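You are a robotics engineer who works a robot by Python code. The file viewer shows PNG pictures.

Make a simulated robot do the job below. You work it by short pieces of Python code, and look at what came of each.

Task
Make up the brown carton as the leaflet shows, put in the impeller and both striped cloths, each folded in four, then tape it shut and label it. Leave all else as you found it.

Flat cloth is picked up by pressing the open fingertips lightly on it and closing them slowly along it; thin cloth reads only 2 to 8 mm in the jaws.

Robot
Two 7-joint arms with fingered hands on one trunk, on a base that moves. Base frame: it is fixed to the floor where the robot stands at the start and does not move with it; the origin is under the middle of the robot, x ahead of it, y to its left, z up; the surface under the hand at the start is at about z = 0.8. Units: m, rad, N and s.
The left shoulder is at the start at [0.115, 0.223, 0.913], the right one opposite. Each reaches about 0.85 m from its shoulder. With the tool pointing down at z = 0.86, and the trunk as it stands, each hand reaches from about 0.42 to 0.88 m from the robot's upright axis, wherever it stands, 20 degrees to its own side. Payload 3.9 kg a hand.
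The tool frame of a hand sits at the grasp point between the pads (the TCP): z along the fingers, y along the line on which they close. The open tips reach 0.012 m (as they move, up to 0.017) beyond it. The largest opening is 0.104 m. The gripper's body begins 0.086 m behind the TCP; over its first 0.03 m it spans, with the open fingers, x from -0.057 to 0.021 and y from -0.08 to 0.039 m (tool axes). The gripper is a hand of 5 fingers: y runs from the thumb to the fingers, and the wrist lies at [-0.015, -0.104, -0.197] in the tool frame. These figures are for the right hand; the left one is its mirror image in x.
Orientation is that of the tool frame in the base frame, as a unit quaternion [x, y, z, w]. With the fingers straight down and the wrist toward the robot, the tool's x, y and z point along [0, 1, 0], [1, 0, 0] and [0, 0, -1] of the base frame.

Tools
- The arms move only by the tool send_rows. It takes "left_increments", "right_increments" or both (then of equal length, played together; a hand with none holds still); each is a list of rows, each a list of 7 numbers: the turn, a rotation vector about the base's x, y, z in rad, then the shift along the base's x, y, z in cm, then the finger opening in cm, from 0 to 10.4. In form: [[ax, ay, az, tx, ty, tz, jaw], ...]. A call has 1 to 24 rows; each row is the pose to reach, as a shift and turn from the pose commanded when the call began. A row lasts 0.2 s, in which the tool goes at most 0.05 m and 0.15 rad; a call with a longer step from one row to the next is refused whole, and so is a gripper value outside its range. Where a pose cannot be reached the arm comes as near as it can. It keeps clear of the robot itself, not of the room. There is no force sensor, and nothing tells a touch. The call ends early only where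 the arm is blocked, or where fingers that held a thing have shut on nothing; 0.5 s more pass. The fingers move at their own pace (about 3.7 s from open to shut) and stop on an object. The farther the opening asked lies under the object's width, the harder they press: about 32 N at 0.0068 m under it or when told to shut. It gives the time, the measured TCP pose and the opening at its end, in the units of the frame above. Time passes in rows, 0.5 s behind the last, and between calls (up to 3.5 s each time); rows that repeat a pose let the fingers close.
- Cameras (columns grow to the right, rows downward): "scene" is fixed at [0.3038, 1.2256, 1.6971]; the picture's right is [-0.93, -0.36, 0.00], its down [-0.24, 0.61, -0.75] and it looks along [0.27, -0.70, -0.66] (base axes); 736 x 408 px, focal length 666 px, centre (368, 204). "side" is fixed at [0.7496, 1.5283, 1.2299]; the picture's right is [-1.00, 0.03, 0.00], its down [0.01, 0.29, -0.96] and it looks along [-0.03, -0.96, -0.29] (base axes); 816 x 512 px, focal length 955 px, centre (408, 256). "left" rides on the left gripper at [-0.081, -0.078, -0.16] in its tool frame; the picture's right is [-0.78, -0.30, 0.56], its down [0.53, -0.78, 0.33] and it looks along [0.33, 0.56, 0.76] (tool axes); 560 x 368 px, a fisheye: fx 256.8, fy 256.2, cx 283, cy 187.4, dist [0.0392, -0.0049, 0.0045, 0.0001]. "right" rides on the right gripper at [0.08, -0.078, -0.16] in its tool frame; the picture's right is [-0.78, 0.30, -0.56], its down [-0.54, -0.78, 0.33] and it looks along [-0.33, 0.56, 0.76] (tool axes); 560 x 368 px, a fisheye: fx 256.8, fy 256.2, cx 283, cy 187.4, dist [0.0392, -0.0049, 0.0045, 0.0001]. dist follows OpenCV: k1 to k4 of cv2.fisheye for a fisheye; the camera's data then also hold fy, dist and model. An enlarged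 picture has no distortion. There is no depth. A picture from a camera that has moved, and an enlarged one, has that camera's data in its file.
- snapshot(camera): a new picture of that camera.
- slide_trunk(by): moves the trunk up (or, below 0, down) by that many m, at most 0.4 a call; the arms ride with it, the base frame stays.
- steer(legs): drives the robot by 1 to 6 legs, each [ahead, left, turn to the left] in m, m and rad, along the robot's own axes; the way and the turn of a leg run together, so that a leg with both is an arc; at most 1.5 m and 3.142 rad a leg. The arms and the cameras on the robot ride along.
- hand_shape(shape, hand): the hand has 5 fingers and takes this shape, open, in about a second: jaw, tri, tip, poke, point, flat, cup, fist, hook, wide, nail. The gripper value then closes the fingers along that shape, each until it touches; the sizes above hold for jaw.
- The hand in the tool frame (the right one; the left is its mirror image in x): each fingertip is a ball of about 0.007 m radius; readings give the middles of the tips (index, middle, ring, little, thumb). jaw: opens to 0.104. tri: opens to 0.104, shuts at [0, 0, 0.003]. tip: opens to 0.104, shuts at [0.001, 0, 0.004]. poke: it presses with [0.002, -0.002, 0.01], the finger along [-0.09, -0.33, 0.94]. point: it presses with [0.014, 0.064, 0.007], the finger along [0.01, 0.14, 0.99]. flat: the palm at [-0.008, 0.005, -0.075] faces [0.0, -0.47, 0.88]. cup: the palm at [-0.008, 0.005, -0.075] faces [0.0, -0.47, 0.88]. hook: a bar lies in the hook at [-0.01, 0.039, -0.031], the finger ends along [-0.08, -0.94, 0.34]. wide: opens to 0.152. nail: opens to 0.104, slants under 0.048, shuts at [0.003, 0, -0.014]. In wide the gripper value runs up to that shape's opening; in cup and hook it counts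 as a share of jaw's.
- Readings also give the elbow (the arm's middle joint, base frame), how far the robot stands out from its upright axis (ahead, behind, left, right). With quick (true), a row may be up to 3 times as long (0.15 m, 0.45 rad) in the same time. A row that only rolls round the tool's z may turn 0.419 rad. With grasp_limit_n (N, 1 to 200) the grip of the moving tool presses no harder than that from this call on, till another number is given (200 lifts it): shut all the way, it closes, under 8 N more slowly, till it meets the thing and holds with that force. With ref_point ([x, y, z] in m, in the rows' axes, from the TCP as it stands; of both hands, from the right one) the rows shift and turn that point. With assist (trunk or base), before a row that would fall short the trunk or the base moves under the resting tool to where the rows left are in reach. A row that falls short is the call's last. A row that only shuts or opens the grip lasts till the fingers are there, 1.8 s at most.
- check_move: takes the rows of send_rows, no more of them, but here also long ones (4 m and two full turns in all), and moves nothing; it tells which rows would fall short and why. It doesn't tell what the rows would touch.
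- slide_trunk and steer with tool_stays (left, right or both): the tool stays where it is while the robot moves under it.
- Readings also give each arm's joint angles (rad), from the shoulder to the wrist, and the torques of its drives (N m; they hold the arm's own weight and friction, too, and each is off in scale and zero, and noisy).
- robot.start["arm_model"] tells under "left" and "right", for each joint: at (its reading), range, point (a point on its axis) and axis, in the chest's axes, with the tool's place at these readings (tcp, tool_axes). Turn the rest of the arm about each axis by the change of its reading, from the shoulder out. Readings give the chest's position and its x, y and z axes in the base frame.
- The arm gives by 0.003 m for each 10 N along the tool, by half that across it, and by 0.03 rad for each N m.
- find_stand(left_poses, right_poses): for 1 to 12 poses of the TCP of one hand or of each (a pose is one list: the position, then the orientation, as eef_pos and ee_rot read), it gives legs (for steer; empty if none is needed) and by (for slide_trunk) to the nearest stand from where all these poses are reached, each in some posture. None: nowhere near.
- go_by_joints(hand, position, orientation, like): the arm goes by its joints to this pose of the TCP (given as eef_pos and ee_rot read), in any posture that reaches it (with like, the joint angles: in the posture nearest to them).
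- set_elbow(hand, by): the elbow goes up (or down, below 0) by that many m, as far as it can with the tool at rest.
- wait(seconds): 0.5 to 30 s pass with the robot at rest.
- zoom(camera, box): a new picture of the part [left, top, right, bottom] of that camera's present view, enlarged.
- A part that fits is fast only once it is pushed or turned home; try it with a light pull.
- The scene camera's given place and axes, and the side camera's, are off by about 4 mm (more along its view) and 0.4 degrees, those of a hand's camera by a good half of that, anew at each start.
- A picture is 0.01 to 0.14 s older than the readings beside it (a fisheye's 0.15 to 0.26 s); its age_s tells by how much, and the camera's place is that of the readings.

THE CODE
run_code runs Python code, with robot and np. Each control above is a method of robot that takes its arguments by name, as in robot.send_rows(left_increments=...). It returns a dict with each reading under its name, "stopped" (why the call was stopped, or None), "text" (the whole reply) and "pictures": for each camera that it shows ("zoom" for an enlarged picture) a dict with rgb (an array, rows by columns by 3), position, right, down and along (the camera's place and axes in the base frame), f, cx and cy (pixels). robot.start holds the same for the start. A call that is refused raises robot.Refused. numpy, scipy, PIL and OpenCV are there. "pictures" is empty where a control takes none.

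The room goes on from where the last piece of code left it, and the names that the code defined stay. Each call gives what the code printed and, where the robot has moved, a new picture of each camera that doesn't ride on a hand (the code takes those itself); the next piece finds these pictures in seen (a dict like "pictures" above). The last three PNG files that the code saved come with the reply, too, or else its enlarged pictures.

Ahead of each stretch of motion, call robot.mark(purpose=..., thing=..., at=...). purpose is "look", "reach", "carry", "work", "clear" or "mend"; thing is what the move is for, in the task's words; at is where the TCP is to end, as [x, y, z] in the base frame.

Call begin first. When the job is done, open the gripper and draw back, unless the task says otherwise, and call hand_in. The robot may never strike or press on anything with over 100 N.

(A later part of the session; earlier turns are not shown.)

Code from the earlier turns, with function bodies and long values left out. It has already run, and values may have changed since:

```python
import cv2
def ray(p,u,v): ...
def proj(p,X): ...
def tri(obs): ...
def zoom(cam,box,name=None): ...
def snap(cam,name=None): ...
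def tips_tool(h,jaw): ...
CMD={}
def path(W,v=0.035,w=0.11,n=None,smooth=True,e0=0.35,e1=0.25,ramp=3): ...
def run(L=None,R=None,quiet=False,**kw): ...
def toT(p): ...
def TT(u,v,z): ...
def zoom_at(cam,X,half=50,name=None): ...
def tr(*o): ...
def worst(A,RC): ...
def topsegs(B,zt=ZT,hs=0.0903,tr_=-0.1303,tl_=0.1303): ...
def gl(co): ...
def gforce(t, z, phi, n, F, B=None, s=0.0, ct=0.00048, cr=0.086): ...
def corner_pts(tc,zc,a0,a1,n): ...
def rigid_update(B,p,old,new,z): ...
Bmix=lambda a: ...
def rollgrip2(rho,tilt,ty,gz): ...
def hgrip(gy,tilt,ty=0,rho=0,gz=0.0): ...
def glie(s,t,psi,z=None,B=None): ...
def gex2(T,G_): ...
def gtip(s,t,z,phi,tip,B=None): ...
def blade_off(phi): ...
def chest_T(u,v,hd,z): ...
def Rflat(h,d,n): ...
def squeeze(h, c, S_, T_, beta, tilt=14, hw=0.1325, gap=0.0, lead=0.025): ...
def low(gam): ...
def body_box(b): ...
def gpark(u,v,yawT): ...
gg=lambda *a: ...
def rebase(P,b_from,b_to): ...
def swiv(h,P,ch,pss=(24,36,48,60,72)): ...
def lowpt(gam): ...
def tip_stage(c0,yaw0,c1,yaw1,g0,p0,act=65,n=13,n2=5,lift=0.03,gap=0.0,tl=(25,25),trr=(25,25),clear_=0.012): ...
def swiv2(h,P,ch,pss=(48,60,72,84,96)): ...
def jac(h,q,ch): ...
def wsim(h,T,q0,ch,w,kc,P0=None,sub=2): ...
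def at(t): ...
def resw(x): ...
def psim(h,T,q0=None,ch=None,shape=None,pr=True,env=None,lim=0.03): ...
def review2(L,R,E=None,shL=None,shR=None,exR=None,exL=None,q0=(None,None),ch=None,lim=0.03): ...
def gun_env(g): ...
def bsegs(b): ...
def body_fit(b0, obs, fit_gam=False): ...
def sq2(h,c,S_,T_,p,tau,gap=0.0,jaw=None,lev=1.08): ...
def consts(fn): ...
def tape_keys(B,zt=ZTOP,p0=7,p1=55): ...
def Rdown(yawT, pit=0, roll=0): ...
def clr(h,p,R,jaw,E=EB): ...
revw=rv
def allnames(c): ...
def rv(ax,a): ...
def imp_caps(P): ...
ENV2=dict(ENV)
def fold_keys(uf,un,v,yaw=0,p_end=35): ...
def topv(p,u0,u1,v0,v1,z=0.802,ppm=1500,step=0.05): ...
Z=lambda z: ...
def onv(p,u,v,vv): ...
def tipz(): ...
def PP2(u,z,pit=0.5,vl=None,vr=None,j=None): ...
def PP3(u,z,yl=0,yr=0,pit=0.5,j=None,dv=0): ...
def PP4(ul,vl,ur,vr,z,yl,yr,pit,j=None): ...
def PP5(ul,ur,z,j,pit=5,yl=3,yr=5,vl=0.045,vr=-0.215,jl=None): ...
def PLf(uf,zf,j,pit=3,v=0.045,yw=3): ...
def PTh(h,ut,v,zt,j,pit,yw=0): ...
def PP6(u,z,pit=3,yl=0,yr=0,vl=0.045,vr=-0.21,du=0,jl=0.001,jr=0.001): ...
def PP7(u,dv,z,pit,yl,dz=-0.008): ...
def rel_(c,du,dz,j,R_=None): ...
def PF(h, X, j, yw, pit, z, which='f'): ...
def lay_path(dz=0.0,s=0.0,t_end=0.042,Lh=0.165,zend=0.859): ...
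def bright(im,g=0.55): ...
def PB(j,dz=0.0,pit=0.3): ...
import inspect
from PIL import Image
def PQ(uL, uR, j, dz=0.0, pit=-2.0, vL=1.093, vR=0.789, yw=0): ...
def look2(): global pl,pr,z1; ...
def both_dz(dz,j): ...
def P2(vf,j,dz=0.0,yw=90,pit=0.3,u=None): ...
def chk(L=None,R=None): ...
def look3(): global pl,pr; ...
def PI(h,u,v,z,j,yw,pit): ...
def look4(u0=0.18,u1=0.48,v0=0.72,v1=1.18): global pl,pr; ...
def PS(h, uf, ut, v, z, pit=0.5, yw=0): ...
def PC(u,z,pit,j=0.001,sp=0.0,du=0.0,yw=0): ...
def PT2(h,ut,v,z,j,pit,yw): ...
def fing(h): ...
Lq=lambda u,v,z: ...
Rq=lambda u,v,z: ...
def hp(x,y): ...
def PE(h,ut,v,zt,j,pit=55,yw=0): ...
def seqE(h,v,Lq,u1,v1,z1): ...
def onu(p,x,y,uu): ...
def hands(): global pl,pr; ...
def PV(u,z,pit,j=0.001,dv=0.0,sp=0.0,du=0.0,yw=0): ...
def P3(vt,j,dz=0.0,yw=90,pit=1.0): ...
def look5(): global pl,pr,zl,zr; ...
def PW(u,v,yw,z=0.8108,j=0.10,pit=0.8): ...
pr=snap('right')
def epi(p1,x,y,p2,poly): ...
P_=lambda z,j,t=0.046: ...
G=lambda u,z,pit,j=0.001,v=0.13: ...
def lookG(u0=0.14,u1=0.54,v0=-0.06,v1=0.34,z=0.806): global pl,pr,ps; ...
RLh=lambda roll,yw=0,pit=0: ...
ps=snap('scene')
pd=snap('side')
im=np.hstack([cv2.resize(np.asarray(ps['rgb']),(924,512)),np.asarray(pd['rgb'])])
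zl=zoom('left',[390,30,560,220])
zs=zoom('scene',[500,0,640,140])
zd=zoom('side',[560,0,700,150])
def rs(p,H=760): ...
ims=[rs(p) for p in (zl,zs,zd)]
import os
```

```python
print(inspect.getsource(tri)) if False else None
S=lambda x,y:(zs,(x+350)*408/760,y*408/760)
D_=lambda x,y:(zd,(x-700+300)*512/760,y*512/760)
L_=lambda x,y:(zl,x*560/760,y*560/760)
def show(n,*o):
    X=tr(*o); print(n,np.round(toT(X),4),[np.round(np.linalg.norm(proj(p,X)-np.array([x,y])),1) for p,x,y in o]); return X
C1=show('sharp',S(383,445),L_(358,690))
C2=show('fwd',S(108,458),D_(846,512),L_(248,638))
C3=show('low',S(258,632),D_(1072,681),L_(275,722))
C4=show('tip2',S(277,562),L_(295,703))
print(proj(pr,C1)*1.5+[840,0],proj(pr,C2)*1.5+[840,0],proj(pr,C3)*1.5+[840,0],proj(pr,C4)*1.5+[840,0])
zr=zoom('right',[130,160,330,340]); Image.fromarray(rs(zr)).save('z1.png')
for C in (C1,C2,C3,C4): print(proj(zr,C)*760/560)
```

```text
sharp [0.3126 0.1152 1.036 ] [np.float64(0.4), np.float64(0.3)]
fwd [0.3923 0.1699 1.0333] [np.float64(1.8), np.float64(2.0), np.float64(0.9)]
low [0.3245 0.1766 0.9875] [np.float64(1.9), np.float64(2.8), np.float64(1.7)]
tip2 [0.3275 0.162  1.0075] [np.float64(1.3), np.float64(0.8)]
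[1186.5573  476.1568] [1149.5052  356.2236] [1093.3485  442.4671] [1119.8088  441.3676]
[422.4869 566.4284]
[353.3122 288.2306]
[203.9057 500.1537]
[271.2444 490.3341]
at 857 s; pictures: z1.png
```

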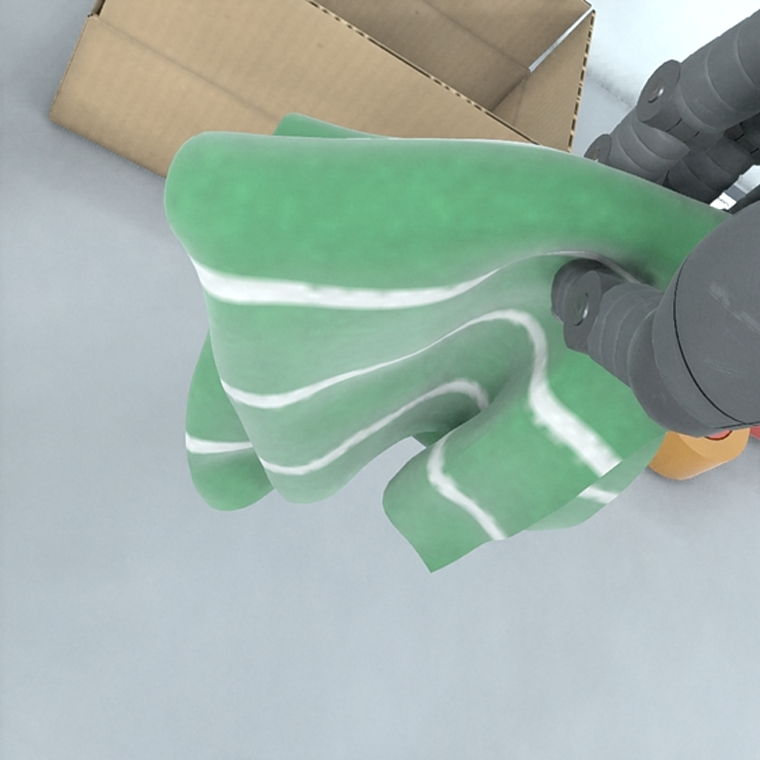

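```python
R_z=lambda x,y:(zr,x*560/760,y*560/760)
C5=show('hid',D_(915,595),R_z(432,445))
for nme,o in (('edge1',(D_(960,627),S(215,585))),('edge2',(D_(900,552),S(168,520)))):
    show(nme,*o)
for h in ('left','right'):
    print(h,np.round(tips_tool(h,0.04),4).tolist())
for roll,yw,pit in ((-65,0,15),(-75,-10,10),(-80,-15,0),(-90,0,0)):
    R_=RLh(roll,yw,pit); print(roll,yw,pit,'x',np.round(toT(R_[:,0]),2),'y',np.round(toT(R_[:,1]),2),'z',np.round(toT(R_[:,2]),2),'wrist',np.round(toT(R_@np.array([0.015,-0.104,-0.197])),3))
print(np.round(CMD['left'][1]-RLh(-65,0,15),3))
```

```text
hid [0.3692 0.1077 1.0001] [np.float64(1.5), np.float64(1.4)]
edge1 [0.3523 0.1649 0.9962] [np.float64(13.7), np.float64(9.3)]
edge2 [0.3717 0.1703 1.0191] [np.float64(13.2), np.float64(9.0)]
left [[-0.006, 0.0266, 0.0036], [0.011, 0.027, 0.004], [0.0274, 0.028, 0.0], [0.0424, 0.0281, -0.0147], [-0.0, -0.0276, 0.0026]]
right [[0.006, 0.0266, 0.0036], [-0.011, 0.027, 0.004], [-0.0274, 0.028, 0.0], [-0.0424, 0.0281, -0.0147], [0.0, -0.0276, 0.0026]]
-65 0 15 x [ 0.23  0.42 -0.88] y [0.97 0.   0.26] z [ 0.11 -0.91 -0.41] wrist [-0.118  0.185  0.04 ]
-75 -10 10 x [ 0.21  0.23 -0.95] y [ 0.97 -0.17  0.17] z [-0.12 -0.96 -0.25] wrist [-0.073  0.21   0.018]
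-80 -15 0 x [ 0.04  0.17 -0.98] y [ 0.97 -0.26  0.  ] z [-0.25 -0.95 -0.17] wrist [-0.05   0.217  0.019]
-90 0 0 x [ 0.  0. -1.] y [1. 0. 0.] z [-0. -1. -0.] wrist [-0.104  0.197 -0.015]
[[-0.  0.  0.]
 [-0.  0. -0.]
 [ 0.  0.  0.]]
at 857 s; pictures: none, as the robot has not moved
```

```python
for yw in (55,65,75):
    Rg=RLh(-85,yw,0); zt_=Rg[:,2]
    G=(TT(0.345,0.180,1.006),Rg,0.035)
    pre=(G[0]-0.055*zt_-Z*0.016,Rg,0.035)
    Lp=path([CMD['left'],(TT(0.30,0.27,0.975),RLh(-78,yw*0.65,5),0.045),pre])
    print(yw,len(Lp)); chk(Lp+[G],None)
    try: print(revw(Lp,None,ENV2))
    except Exception as e: print('revw',e)
```

```text
Traceback (most recent call last):
  File "code478", line 5, in <module>
    pre=(G[0]-0.055*zt_-Z*0.016,Rg,0.035)
                        ~^~~~~~
TypeError: unsupported operand type(s) for *: 'function' and 'float'
at 857 s; pictures: none, as the robot has not moved
```

```python
print(Z(0.1))
for yw in (55,65,75):
    Rg=RLh(-85,yw,0); zt_=Rg[:,2]
    G=(TT(0.345,0.180,1.006),Rg,0.035)
    pre=(G[0]-0.055*zt_-Z(0.016),Rg,0.035)
    Lp=path([CMD['left'],(TT(0.30,0.27,0.975),RLh(-78,yw*0.65,5),0.045),pre])
    print(yw,len(Lp)); chk(Lp+[G],None)
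    try: print(revw(Lp,None,ENV2))
    except Exception as e: print('revw',e)
```

```text
, 0.008), (array([0.3659, 0.0813, 1.2485]), array([0.2903, 0.0887, 1.2613]), 0.015), (array([0.3602, 0.0559, 1.2485]), array([0.2869, 0.0735, 1.2613]), 0.015), (array([0.3548, 0.0315, 1.2486]), array([0.2836, 0.0589, 1.2613]), 0.015), (array([0.26  , 0.0814, 1.2766]), array([0.2389, 0.0861, 1.2917]), 0.038), (array([0.2538, 0.1802, 1.2939]), array([0.2429, 0.1314, 1.294 ]), 0.02), (array([0.1945, 0.1025, 1.3013]), array([0.2131, 0.0852, 1.3322]), 0.046), (array([-0.006 , -0.124 ,  1.2994]), array([0.2038, 0.0938, 1.3167]), 0.045), (array([-0.0006, -0.1278,  1.2805]), array([-0.0115, -0.1203,  1.3183]), 0.058), (array([-0.2559,  0.0595,  1.1914]), array([-0.006 , -0.124 ,  1.2994]), 0.055)]), (None, [(array([0.3712, 0.076 , 1.2515]), array([0.3907, 0.0726, 1.2067]), 0.009), (array([0.3907, 0.0726, 1.2067]), array([0.3784, 0.0763, 1.1594]), 0.0075), (array([0.3689, 0.0581, 1.2531]), array([0.3899, 0.0548, 1.2073]), 0.009), (array([0.3899, 0.0548, 1.2073]), array([0.3748, 0.0596, 1.1594]), 0.0075), (array([0.3624, 0.0411, 1.2513]), array([0.3874, 0.0379, 1.2093]), 0.009), (array([0.3874, 0.0379, 1.2093]), array([0.371 , 0.044 , 1.1635]), 0.0075), (array([0.3505, 0.0273, 1.2455]), array([0.3756, 0.0247, 1.2144]), 0.009), (array([0.3756, 0.0247, 1.2144]), array([0.3654, 0.0299, 1.1761]), 0.0075), (array([0.3136, 0.0816, 1.2375]), array([0.3281, 0.0797, 1.1983]), 0.014), (array([0.3281, 0.0797, 1.1983]), array([0.354 , 0.0755, 1.153 ]), 0.008), (array([0.3659, 0.0813, 1.2485]), array([0.2903, 0.0887, 1.2613]), 0.015), (array([0.3602, 0.0559, 1.2485]), array([0.2869, 0.0735, 1.2613]), 0.015), (array([0.3548, 0.0315, 1.2486]), array([0.2836, 0.0589, 1.2613]), 0.015), (array([0.26  , 0.0814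, 1.2766]), array([0.2389, 0.0861, 1.2917]), 0.038), (array([0.2538, 0.1802, 1.2939]), array([0.2429, 0.1314, 1.294 ]), 0.02), (array([0.1945, 0.1025, 1.3013]), array([0.2131, 0.0852, 1.3322]), 0.046), (array([-0.006 , -0.124 ,  1.2994]), array([0.2038, 0.0938, 1.3167]), 0.045), (array([-0.0006, -0.1278,  1.2805]), array([-0.0115, -0.1203,  1.3183]), 0.058), (array([-0.2559,  0.0595,  1.1914]), array([-0.006 , -0.124 ,  1.2994]), 0.055)]), (None, [(array([0.3712, 0.076 , 1.2515]), array([0.3907, 0.0726, 1.2067]), 0.009), (array([0.3907, 0.0726, 1.2067]), array([0.3784, 0.0763, 1.1594]), 0.0075), (array([0.3689, 0.0581, 1.2531]), array([0.3899, 0.0548, 1.2073]), 0.009), (array([0.3899, 0.0548, 1.2073]), array([0.3748, 0.0596, 1.1594]), 0.0075), (array([0.3624, 0.0411, 1.2513]), array([0.3874, 0.0379, 1.2093]), 0.009), (array([0.3874, 0.0379, 1.2093]), array([0.371 , 0.044 , 1.1635]), 0.0075), (array([0.3505, 0.0273, 1.2455]), array([0.3756, 0.0247, 1.2144]), 0.009), (array([0.3756, 0.0247, 1.2144]), array([0.3654, 0.0299, 1.1761]), 0.0075), (array([0.3136, 0.0816, 1.2375]), array([0.3281, 0.0797, 1.1983]), 0.014), (array([0.3281, 0.0797, 1.1983]), array([0.354 , 0.0755, 1.153 ]), 0.008), (array([0.3659, 0.0813, 1.2485]), array([0.2903, 0.0887, 1.2613]), 0.015), (array([0.3602, 0.0559, 1.2485]), array([0.2869, 0.0735, 1.2613]), 0.015), (array([0.3548, 0.0315, 1.2486]), array([0.2836, 0.0589, 1.2613]), 0.015), (array([0.26  , 0.0814, 1.2766]), array([0.2389, 0.0861, 1.2917]), 0.038), (array([0.2538, 0.1802, 1.2939]), array([0.2429, 0.1314, 1.294 ]), 0.02), (array([0.1945, 0.1025, 1.3013]), array([0.2131, 0.0852, 1.3322]), 0.046), (array([-0.006 , -0.124 ,  1.2994]), array([0.2038, 0.0938, 1.3167]), 0.045), (array([-0.0006, -0.1278,  1.2805]), array([-0.0115, -0.1203,  1.3183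]), 0.058), (array([-0.2559,  0.0595,  1.1914]), array([-0.006 , -0.124 ,  1.2994]), 0.055)]), (None, [(array([0.3712, 0.076 , 1.2515]), array([0.3907, 0.0726, 1.2067]), 0.009), (array([0.3907, 0.0726, 1.2067]), array([0.3784, 0.0763, 1.1594]), 0.0075), (array([0.3689, 0.0581, 1.2531]), array([0.3899, 0.0548, 1.2073]), 0.009), (array([0.3899, 0.0548, 1.2073]), array([0.3748, 0.0596, 1.1594]), 0.0075), (array([0.3624, 0.0411, 1.2513]), array([0.3874, 0.0379, 1.2093]), 0.009), (array([0.3874, 0.0379, 1.2093]), array([0.371 , 0.044 , 1.1635]), 0.0075), (array([0.3505, 0.0273, 1.2455]), array([0.3756, 0.0247, 1.2144]), 0.009), (array([0.3756, 0.0247, 1.2144]), array([0.3654, 0.0299, 1.1761]), 0.0075), (array([0.3136, 0.0816, 1.2375]), array([0.3281, 0.0797, 1.1983]), 0.014), (array([0.3281, 0.0797, 1.1983]), array([0.354 , 0.0755, 1.153 ]), 0.008), (array([0.3659, 0.0813, 1.2485]), array([0.2903, 0.0887, 1.2613]), 0.015), (array([0.3602, 0.0559, 1.2485]), array([0.2869, 0.0735, 1.2613]), 0.015), (array([0.3548, 0.0315, 1.2486]), array([0.2836, 0.0589, 1.2613]), 0.015), (array([0.26  , 0.0814, 1.2766]), array([0.2389, 0.0861, 1.2917]), 0.038), (array([0.2538, 0.1802, 1.2939]), array([0.2429, 0.1314, 1.294 ]), 0.02), (array([0.1945, 0.1025, 1.3013]), array([0.2131, 0.0852, 1.3322]), 0.046), (array([-0.006 , -0.124 ,  1.2994]), array([0.2038, 0.0938, 1.3167]), 0.045), (array([-0.0006, -0.1278,  1.2805]), array([-0.0115, -0.1203,  1.3183]), 0.058), (array([-0.2559,  0.0595,  1.1914]), array([-0.006 , -0.124 ,  1.2994]), 0.055)]), (None, [(array([0.3712, 0.076 , 1.2515]), array([0.3907, 0.0726, 1.2067]), 0.009), (array([0.3907, 0.0726, 1.2067]), array([0.3784, 0.0763, 1.1594]), 0.0075), (array([0.3689, 0.0581, 1.2531]), array([0.3899, 0.0548, 1.2073]), 0.009), (array([0.3899, 0.0548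, 1.2073]), array([0.3748, 0.0596, 1.1594]), 0.0075), (array([0.3624, 0.0411, 1.2513]), array([0.3874, 0.0379, 1.2093]), 0.009), (array([0.3874, 0.0379, 1.2093]), array([0.371 , 0.044 , 1.1635]), 0.0075), (array([0.3505, 0.0273, 1.2455]), array([0.3756, 0.0247, 1.2144]), 0.009), (array([0.3756, 0.0247, 1.2144]), array([0.3654, 0.0299, 1.1761]), 0.0075), (array([0.3136, 0.0816, 1.2375]), array([0.3281, 0.0797, 1.1983]), 0.014), (array([0.3281, 0.0797, 1.1983]), array([0.354 , 0.0755, 1.153 ]), 0.008), (array([0.3659, 0.0813, 1.2485]), array([0.2903, 0.0887, 1.2613]), 0.015), (array([0.3602, 0.0559, 1.2485]), array([0.2869, 0.0735, 1.2613]), 0.015), (array([0.3548, 0.0315, 1.2486]), array([0.2836, 0.0589, 1.2613]), 0.015), (array([0.26  , 0.0814, 1.2766]), array([0.2389, 0.0861, 1.2917]), 0.038), (array([0.2538, 0.1802, 1.2939]), array([0.2429, 0.1314, 1.294 ]), 0.02), (array([0.1945, 0.1025, 1.3013]), array([0.2131, 0.0852, 1.3322]), 0.046), (array([-0.006 , -0.124 ,  1.2994]), array([0.2038, 0.0938, 1.3167]), 0.045), (array([-0.0006, -0.1278,  1.2805]), array([-0.0115, -0.1203,  1.3183]), 0.058), (array([-0.2559,  0.0595,  1.1914]), array([-0.006 , -0.124 ,  1.2994]), 0.055)]), (None, [(array([0.3712, 0.076 , 1.2515]), array([0.3907, 0.0726, 1.2067]), 0.009), (array([0.3907, 0.0726, 1.2067]), array([0.3784, 0.0763, 1.1594]), 0.0075), (array([0.3689, 0.0581, 1.2531]), array([0.3899, 0.0548, 1.2073]), 0.009), (array([0.3899, 0.0548, 1.2073]), array([0.3748, 0.0596, 1.1594]), 0.0075), (array([0.3624, 0.0411, 1.2513]), array([0.3874, 0.0379, 1.2093]), 0.009), (array([0.3874, 0.0379, 1.2093]), array([0.371 , 0.044 , 1.1635]), 0.0075), (array([0.3505, 0.0273, 1.2455]), array([0.3756, 0.0247, 1.2144]), 0.009), (array([0.3756, 0.0247, 1.2144]), array([0.3654, 0.0299, 1.1761]), 0.0075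), (array([0.3136, 0.0816, 1.2375]), array([0.3281, 0.0797, 1.1983]), 0.014), (array([0.3281, 0.0797, 1.1983]), array([0.354 , 0.0755, 1.153 ]), 0.008), (array([0.3659, 0.0813, 1.2485]), array([0.2903, 0.0887, 1.2613]), 0.015), (array([0.3602, 0.0559, 1.2485]), array([0.2869, 0.0735, 1.2613]), 0.015), (array([0.3548, 0.0315, 1.2486]), array([0.2836, 0.0589, 1.2613]), 0.015), (array([0.26  , 0.0814, 1.2766]), array([0.2389, 0.0861, 1.2917]), 0.038), (array([0.2538, 0.1802, 1.2939]), array([0.2429, 0.1314, 1.294 ]), 0.02), (array([0.1945, 0.1025, 1.3013]), array([0.2131, 0.0852, 1.3322]), 0.046), (array([-0.006 , -0.124 ,  1.2994]), array([0.2038, 0.0938, 1.3167]), 0.045), (array([-0.0006, -0.1278,  1.2805]), array([-0.0115, -0.1203,  1.3183]), 0.058), (array([-0.2559,  0.0595,  1.1914]), array([-0.006 , -0.124 ,  1.2994]), 0.055)])], np.float64(0.04992402765019834))
at 857 s; pictures: scene, side
```

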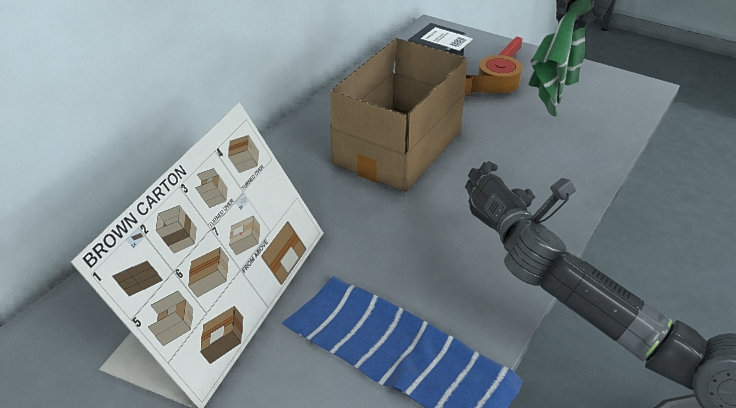

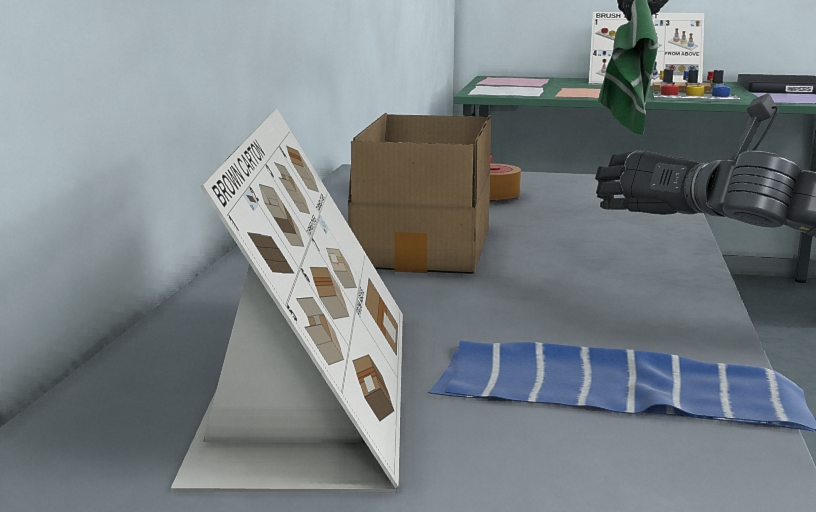

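```python
for yw in (55,65,75):
    Rg=RLh(-85,yw,0); zt_=Rg[:,2]
    G=(TT(0.345,0.180,1.006),Rg,0.035)
    pre=(G[0]-0.055*zt_-Z(0.016),Rg,0.035)
    Lp=path([CMD['left'],(TT(0.30,0.27,0.975),RLh(-78,yw*0.65,5),0.045),pre])
    print(yw,len(Lp)); chk(Lp+[G],None)
    try: _=revw(Lp,None,ENV2)
    except Exception as e: print('revw',e)
```

```text
55 12
every row is in reach
left fingertips at the last pose, as now bent (base frame): [[0.407, 0.125, 1.011], [0.406, 0.126, 0.994], [0.402, 0.13, 0.978], [0.395, 0.141, 0.964], [0.351, 0.076, 1.005]]
left n 12 ikerr 0.0000 margin -0.41 (J2 row 11) elbow z min 0.879 q [ 0.12 -0.81  0.06  1.7  -0.38 -0.23  1.07] {}
 arms 0.153 row 11 chest 0.228 steps [0.019, 0.11] None
  table [('L', 0.122, 0), ('R', 0.345, 0)]
  near: 
65 14
every row is in reach
left fingertips at the last pose, as now bent (base frame): [[0.403, 0.13, 1.011], [0.401, 0.131, 0.994], [0.397, 0.134, 0.977], [0.388, 0.144, 0.964], [0.356, 0.071, 1.005]]
left n 14 ikerr 0.0000 margin -0.71 (J2 row 13) elbow z min 0.878 q [ 0.16 -1.11  0.31  1.61 -0.55  0.07  0.97] {}
 arms 0.086 row 13 chest 0.219 steps [0.018, 0.104] None
  table [('L', 0.122, 0), ('R', 0.345, 0)]
  near: 
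75 15
every row is in reach
left fingertips at the last pose, as now bent (base frame): [[0.398, 0.134, 1.011], [0.396, 0.135, 0.994], [0.391, 0.137, 0.977], [0.381, 0.145, 0.964], [0.362, 0.068, 1.005]]
left n 15 ikerr 0.0000 margin -0.87 (J2 row 14) elbow z min 0.879 q [ 0.37 -1.28  0.66  1.46 -0.4   0.39  0.67] {}
 arms 0.050 row 14 chest 0.217 steps [0.019, 0.109] None
  table [('L', 0.122, 0), ('R', 0.345, 0)]
  near:
at 857 s; pictures: scene, side
```

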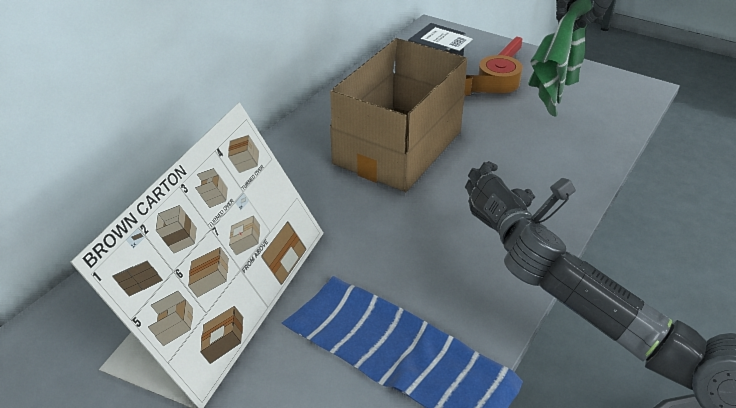

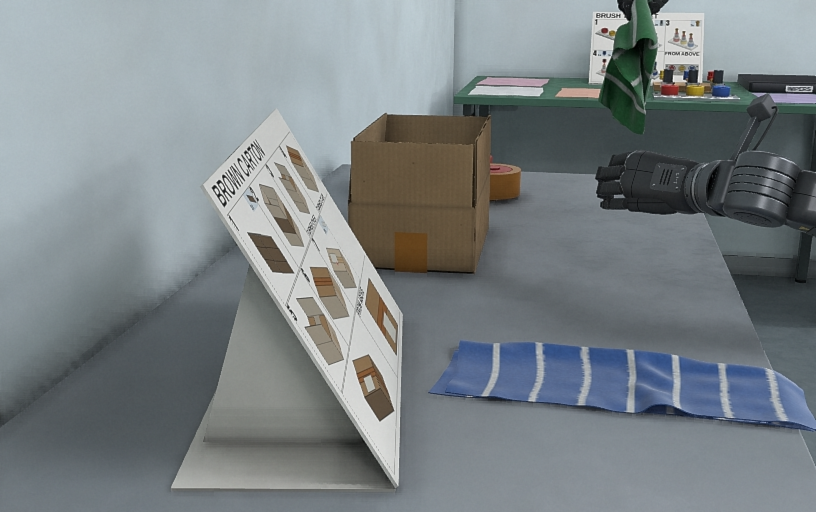

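```python
Rg=RLh(-85,55,0); zt_=Rg[:,2]
G=(TT(0.343,0.181,1.006),Rg,0.036)
pre=(G[0]-0.06*zt_-Z(0.016),Rg,0.036)
robot.mark(purpose='mend',thing='green striped cloth',at=[float(x) for x in G[0]])
Lp=path([CMD['left'],(TT(0.305,0.28,0.975),RLh(-78,36,5),0.045),pre])
_=run(Lp,None)
hands()
zl=zoom_at('left',TT(0.335,0.17,1.0),60); Image.fromarray(rs(zl)).save('z1.png')
for C in (C1,C2,C3,C4,C5): print(np.round(proj(zl,C)*760/560))
```

```text
left p [0.3338 0.149  0.9938] err mm [ 0.6  1.3 -1.4] deg [ 0.1 -0.1  0. ] w 0.0364 q [0.353, -0.033, -0.656, 1.731, -0.887, -0.885, 2.447]
right p [0.3646 0.0722 1.1598] err mm [ 0.4 -1.9 -0.2] deg [ 0.1  0.4 -0.2] w 0.0096 q [1.972, 0.459, -1.712, 1.552, 1.021, -1.203, 1.243]
[788. 631.]
[531. 124.]
[246. 377.]
[410. 388.]
[580. 535.]
at 863 s; pictures: scene, side, h.png, z1.png
```

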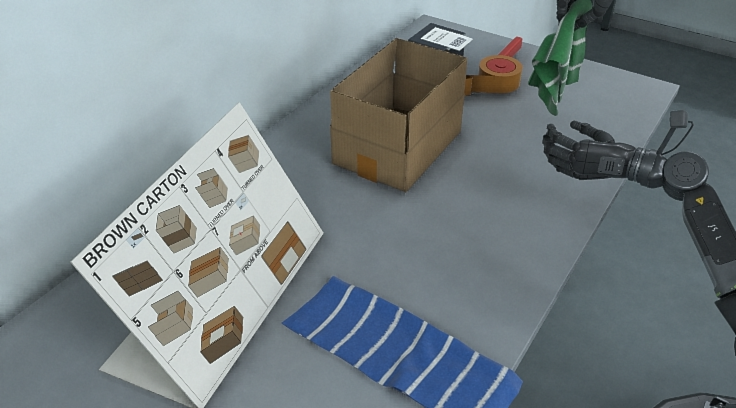

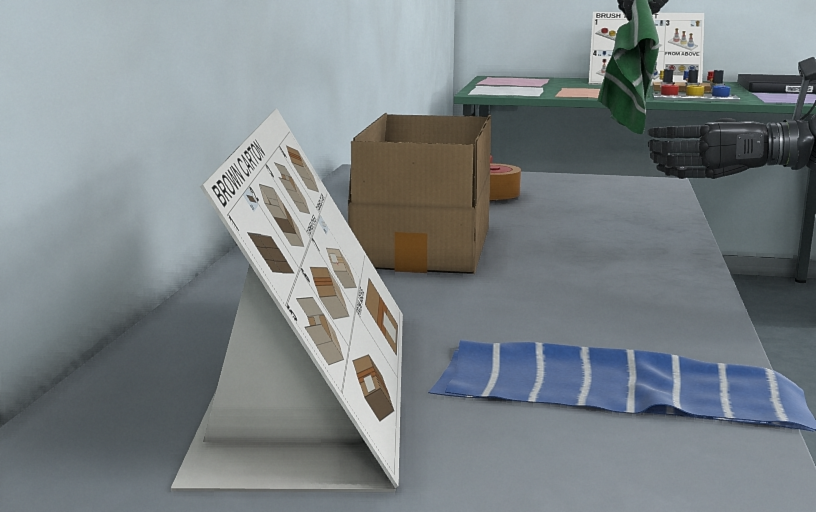

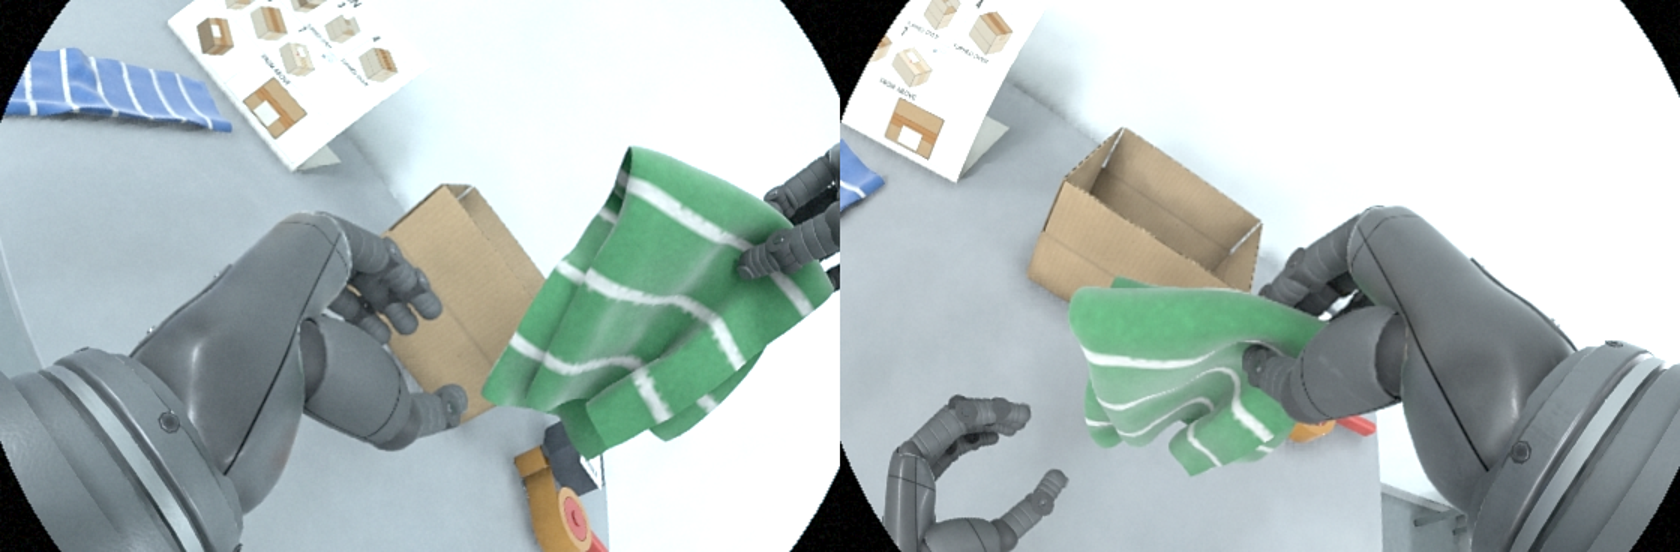

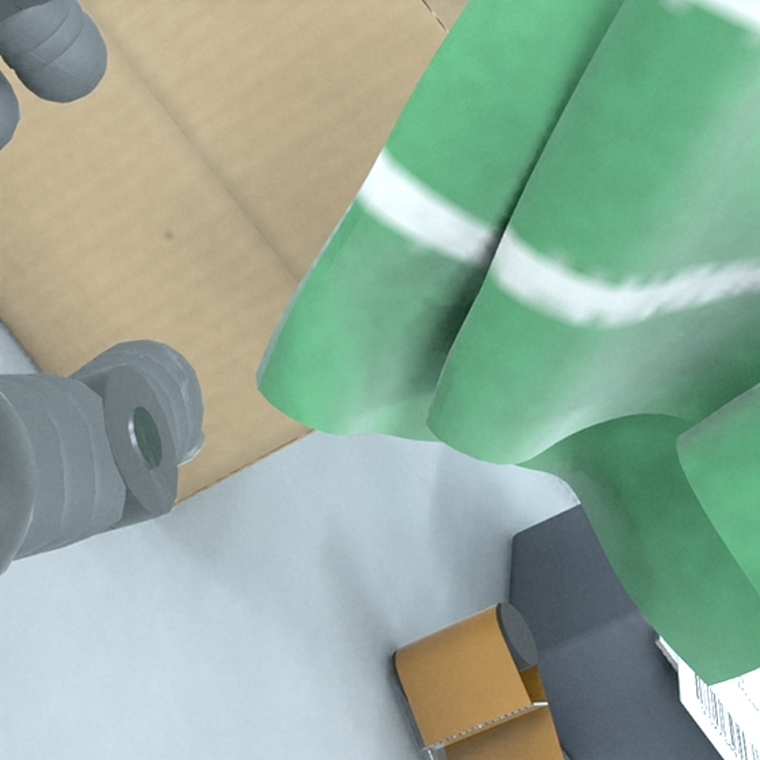

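```python
zs=zoom('scene',[520,50,600,130]); zr=zoom('right',[140,230,260,330])
Image.fromarray(np.hstack([rs(zs)[:,300:1070],rs(zr)])).save('z2.png')
Ls=lambda x,y:(zl,x*560/760,y*560/760)
# draw rays of left-camera edge points into the other two views
ov=[bright(np.asarray(p['rgb']),0.7).astype(np.uint8).copy() for p in (zs,zr)]
for (x,y),c in zip(((260,383),(330,432),(430,425),(500,463),(710,683)),((255,0,0),(0,0,255),(255,0,255),(255,128,0),(0,0,0))):
    o,d=ray(*Ls(x,y)); ts=np.arange(0.14,0.36,0.005); X=o+ts[:,None]*d
    for im_,p in zip(ov,(zs,zr)):
        for q_,t_ in zip(proj(p,X),ts):
            cv2.circle(im_,(int(q_[0]),int(q_[1])),1,c,-1)
            if abs(t_*50-round(t_*50))<1e-6: cv2.putText(im_,'%d'%round(t_*100),(int(q_[0]),int(q_[1])-3),0,0.3,c,1)
    print((x,y),[np.round(toT(o+t*d),3).tolist() for t in (0.20,0.22,0.24,0.26)])
Image.fromarray(np.hstack([cv2.resize(ov[0][:,160:576],(775,760)),cv2.resize(ov[1],(760,760))])).save('z2.png')
```

```text
(260, 383) [[0.297, 0.184, 1.002], [0.314, 0.178, 0.994], [0.332, 0.172, 0.985], [0.349, 0.167, 0.977]]
(330, 432) [[0.296, 0.174, 1.007], [0.313, 0.167, 0.999], [0.33, 0.161, 0.991], [0.347, 0.154, 0.983]]
(430, 425) [[0.298, 0.168, 1.018], [0.316, 0.16, 1.011], [0.333, 0.153, 1.004], [0.35, 0.146, 0.997]]
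(500, 463) [[0.297, 0.16, 1.023], [0.314, 0.152, 1.017], [0.331, 0.144, 1.01], [0.348, 0.136, 1.004]]
(710, 683) [[0.284, 0.132, 1.033], [0.3, 0.121, 1.027], [0.316, 0.11, 1.022], [0.332, 0.099, 1.016]]
at 863 s; pictures: z2.png
```

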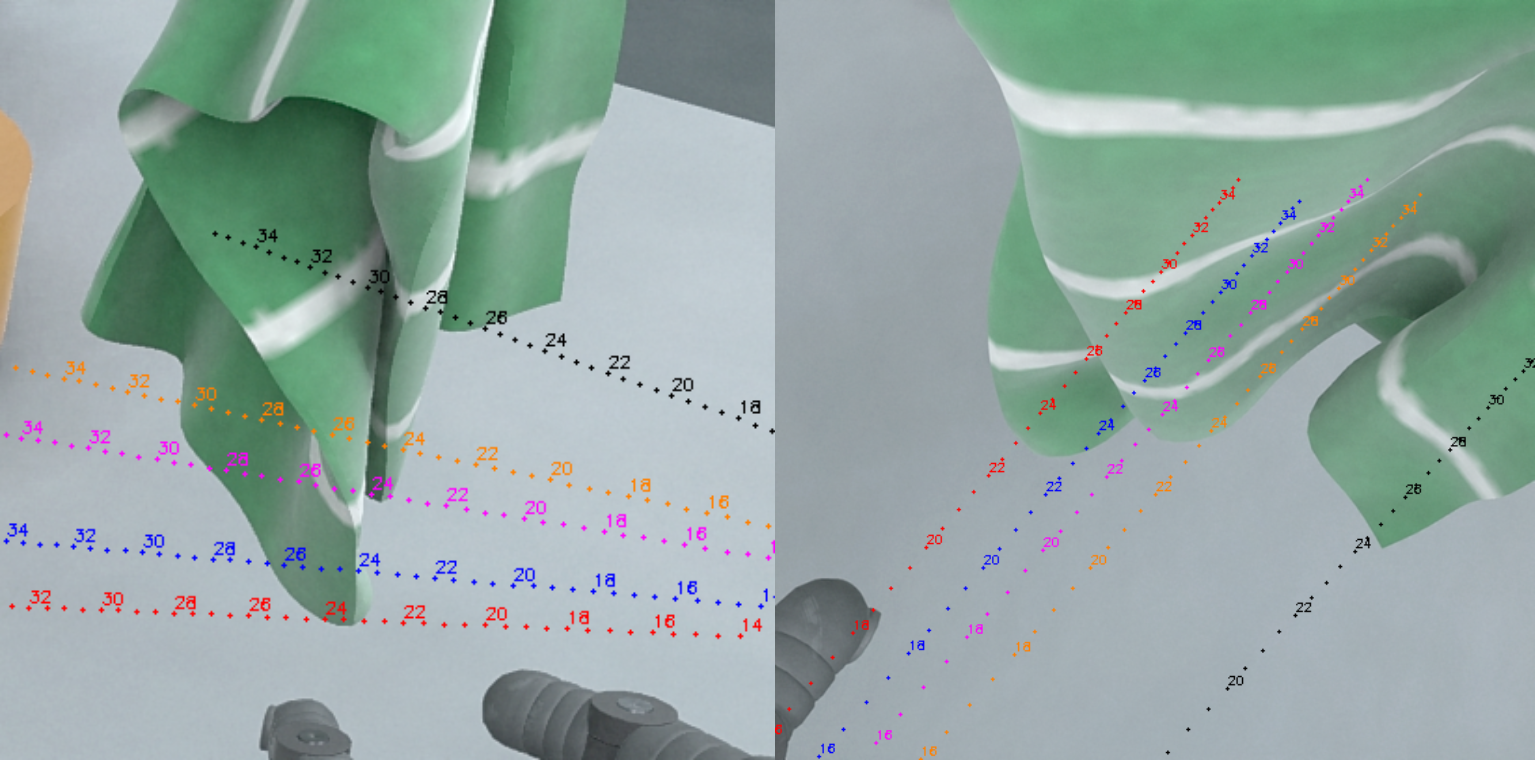

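```python
G=(TT(0.340,0.169,0.999),Rg,0.036)
robot.mark(purpose='mend',thing='green striped cloth',at=[float(x) for x in G[0]])
Lp=path([CMD['left'],(G[0]-0.02*zt_-Z(0.006),Rg,0.036),(G[0]-Z(0.002),Rg,0.032)],n=5)+[(G[0],Rg,0.02),(G[0],Rg,0.001),(G[0],Rg,0.001)]
_=run(Lp,None)
hands()
zl=zoom_at('left',G[0],60); zs=zoom('scene',[520,50,600,130]); Image.fromarray(np.hstack([rs(zl),rs(zs)[:,300:1070]])).save('z1.png')
```

```text
left p [0.3691 0.0934 0.9983] err mm [ 0.9  0.7 -0.7] deg [ 0.1 -0.1  0. ] w 0.0 q [0.63, -0.024, -0.873, 1.464, -0.838, -1.012, 2.693]
right p [0.3645 0.0721 1.1597] err mm [ 0.3 -2.  -0.3] deg [ 0.1  0.4 -0.2] w 0.0096 q [1.97, 0.459, -1.712, 1.553, 1.019, -1.203, 1.244]
at 867 s; pictures: scene, side, h.png, z1.png
```

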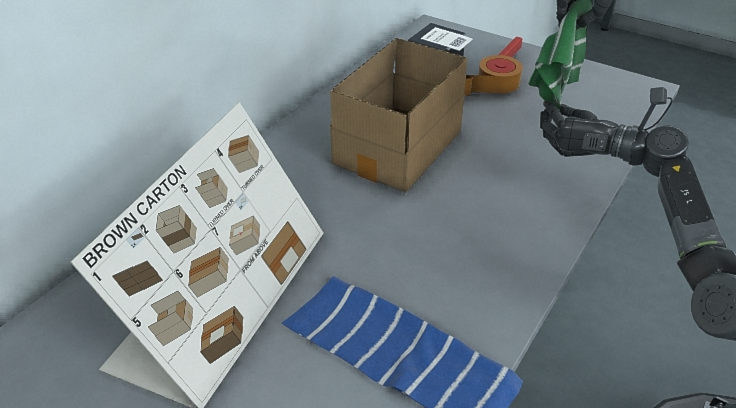

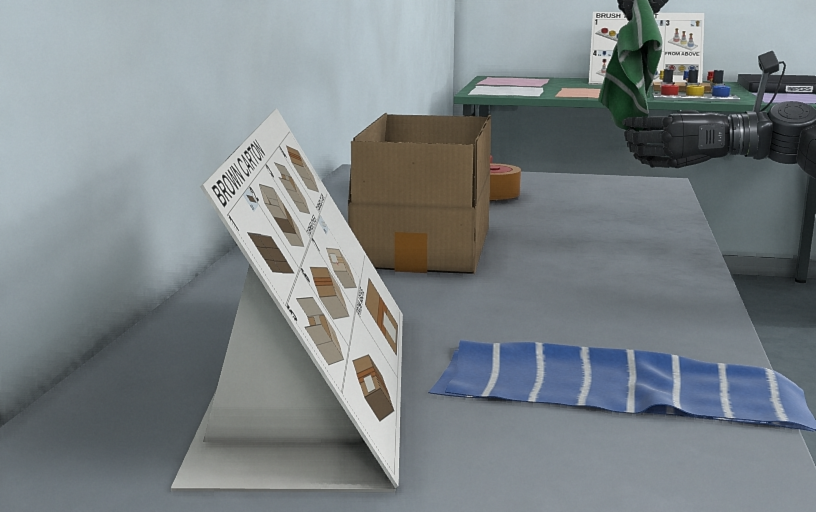

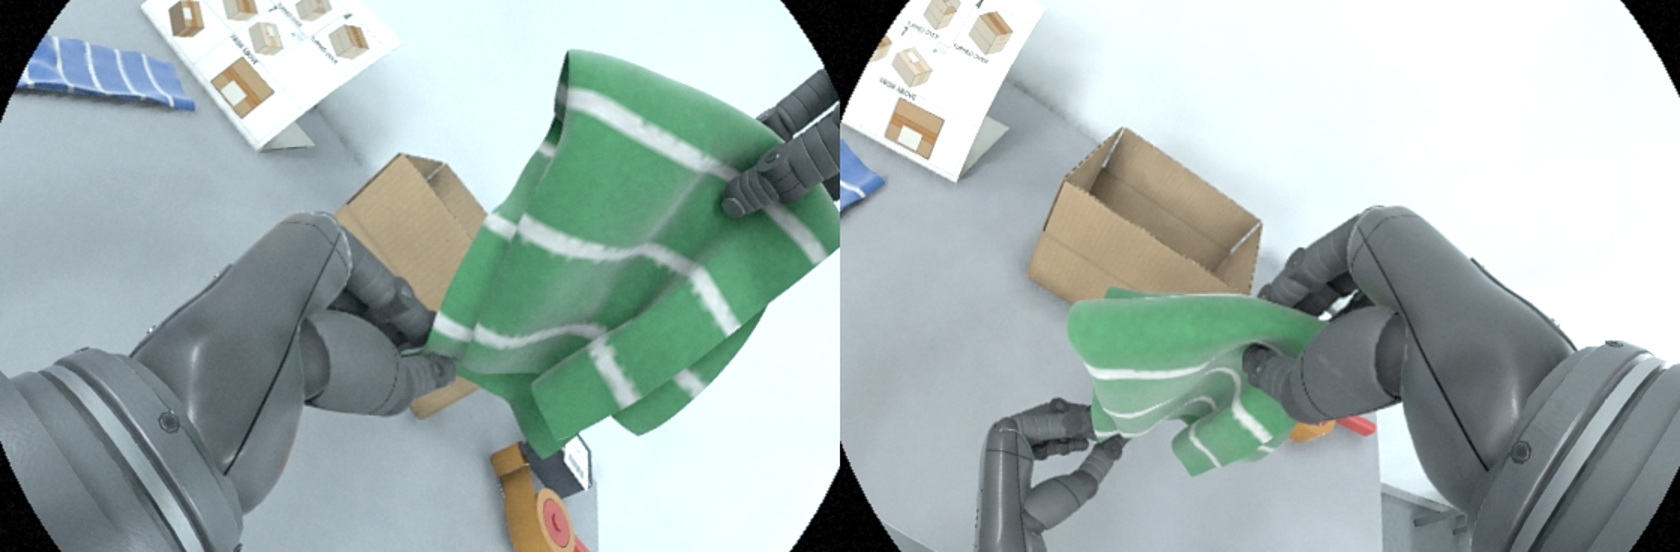

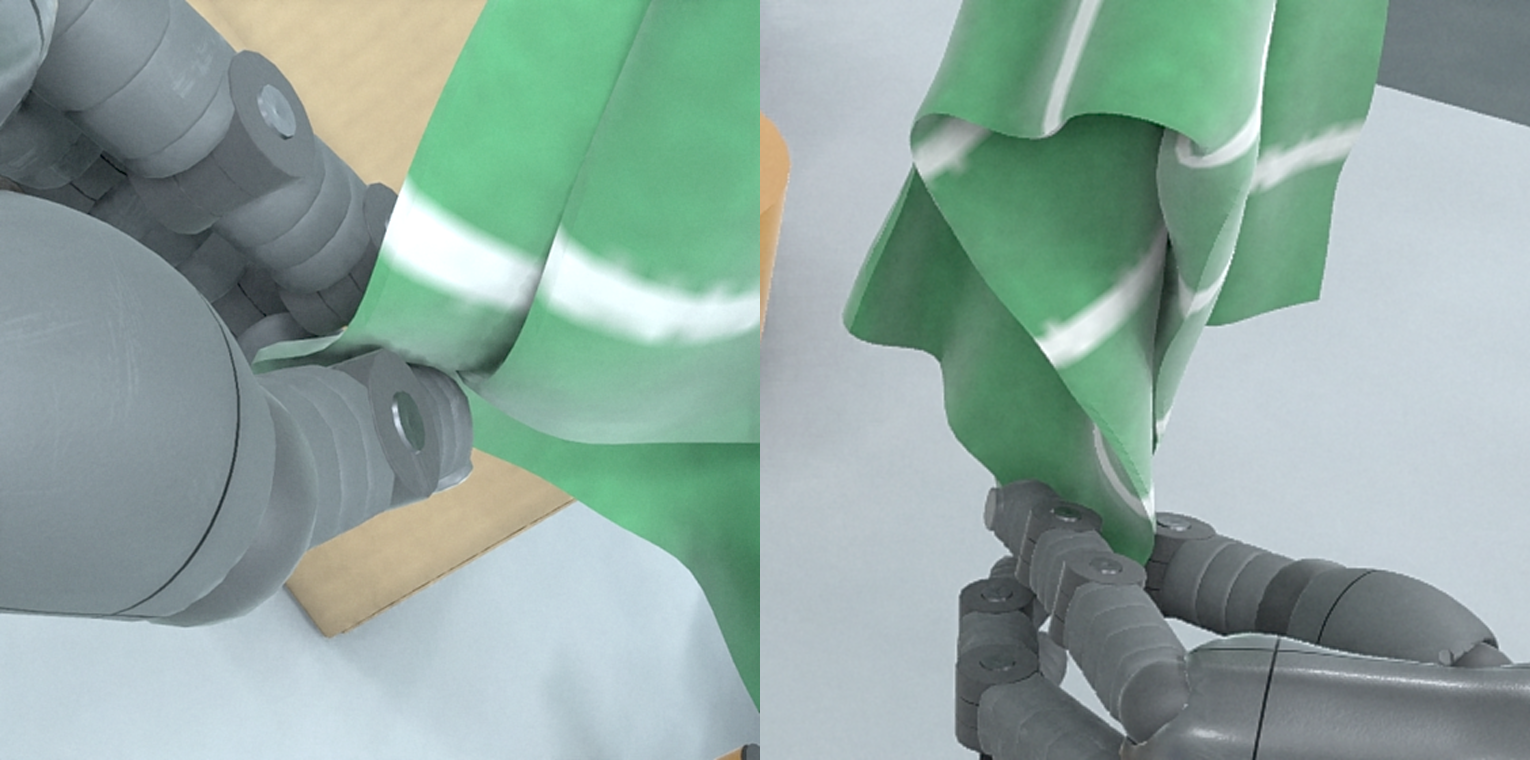

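```python
pR,RR_,jR=CMD['right']
WL=[CMD['left'],(TT(0.34,0.215,1.04),Rdown(42,14,-70),0.001),(TT(0.34,0.255,1.12),Rdown(28,28,-55),0.001)]
WR=[CMD['right'],(TT(0.34,0.125,1.165),RR_,jR),(TT(0.34,0.09,1.17),RR_,jR)]
Lp=path(WL,n=9); Rp=path(WR,n=9)
print([round(float(np.linalg.norm(a[0]-b[0])),3) for a,b in zip(Lp,Rp)])
_=revw(Lp,Rp,ENV2); chk(Lp,Rp)
```

```text
[0.162, 0.161, 0.159, 0.158, 0.159, 0.161, 0.165, 0.17, 0.172]
left n 9 ikerr 0.0000 margin 0.37 (J7 row 0) elbow z min 0.931 q [ 1.01  0.45 -0.91  1.82  0.02 -1.01  1.75] {}
right n 9 ikerr 0.0000 margin 0.81 (J6 row 0) elbow z min 1.289 q [ 1.96  0.61 -1.67  1.6   1.03 -1.18  1.13] {}
 arms 0.092 row 8 chest 0.269 steps [0.028, 0.126] [0.01, 0.0]
  near: 
every row is in reach
left fingertips at the last pose, as now bent (base frame): [[0.391, 0.172, 1.123], [0.392, 0.182, 1.109], [0.393, 0.195, 1.099], [0.392, 0.215, 1.095], [0.382, 0.174, 1.112]]
right fingertips at the last pose, as now bent (base frame): [[0.365, 0.019, 1.17], [0.361, 0.002, 1.17], [0.354, -0.014, 1.171], [0.348, -0.028, 1.184], [0.348, 0.016, 1.167]]
at 867 s; pictures: scene, side
```

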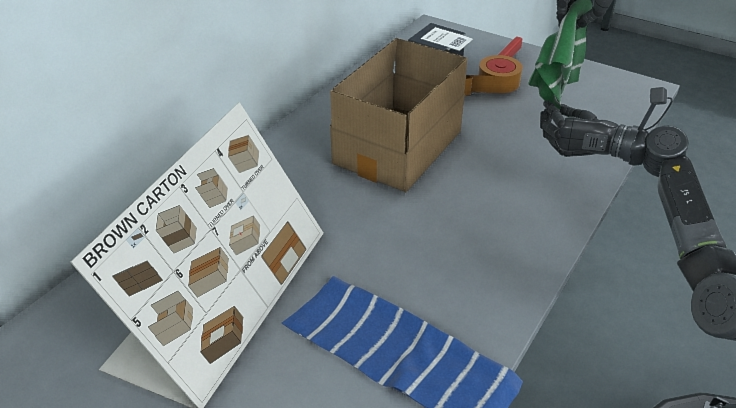

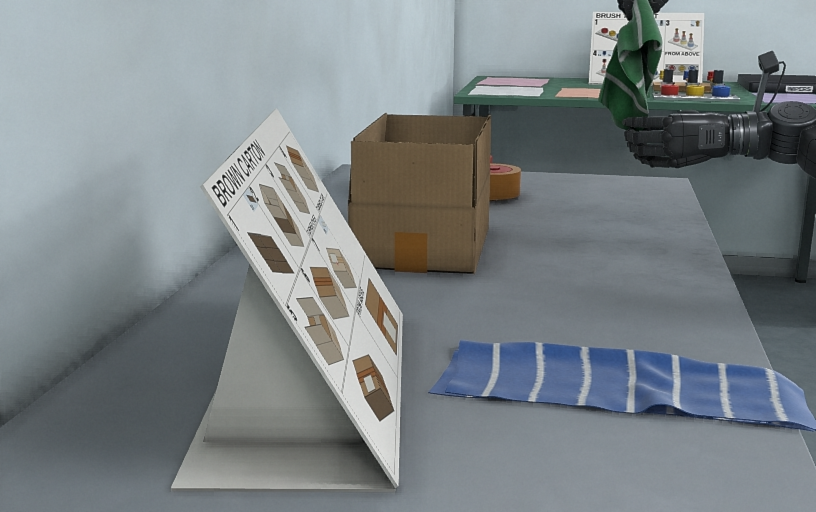

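```python
robot.mark(purpose='mend',thing='green striped cloth',at=[float(x) for x in Lp[-1][0]])
_=run(Lp,Rp); hands()
```

```text
left p [0.388 0.178 1.119] err mm [ 1.5  1.3 -1. ] deg [-0.   0.1  0.1] w 0.0 q [1.04, 0.466, -0.953, 1.831, 0.019, -1.016, 1.792]
right p [0.3517 0.0156 1.1694] err mm [ 0.3  0.1 -0.6] deg [ 0.1  0.5 -0.2] w 0.0096 q [1.991, 0.606, -1.712, 1.604, 1.052, -1.162, 1.148]
at 870 s; pictures: scene, side, h.png
```

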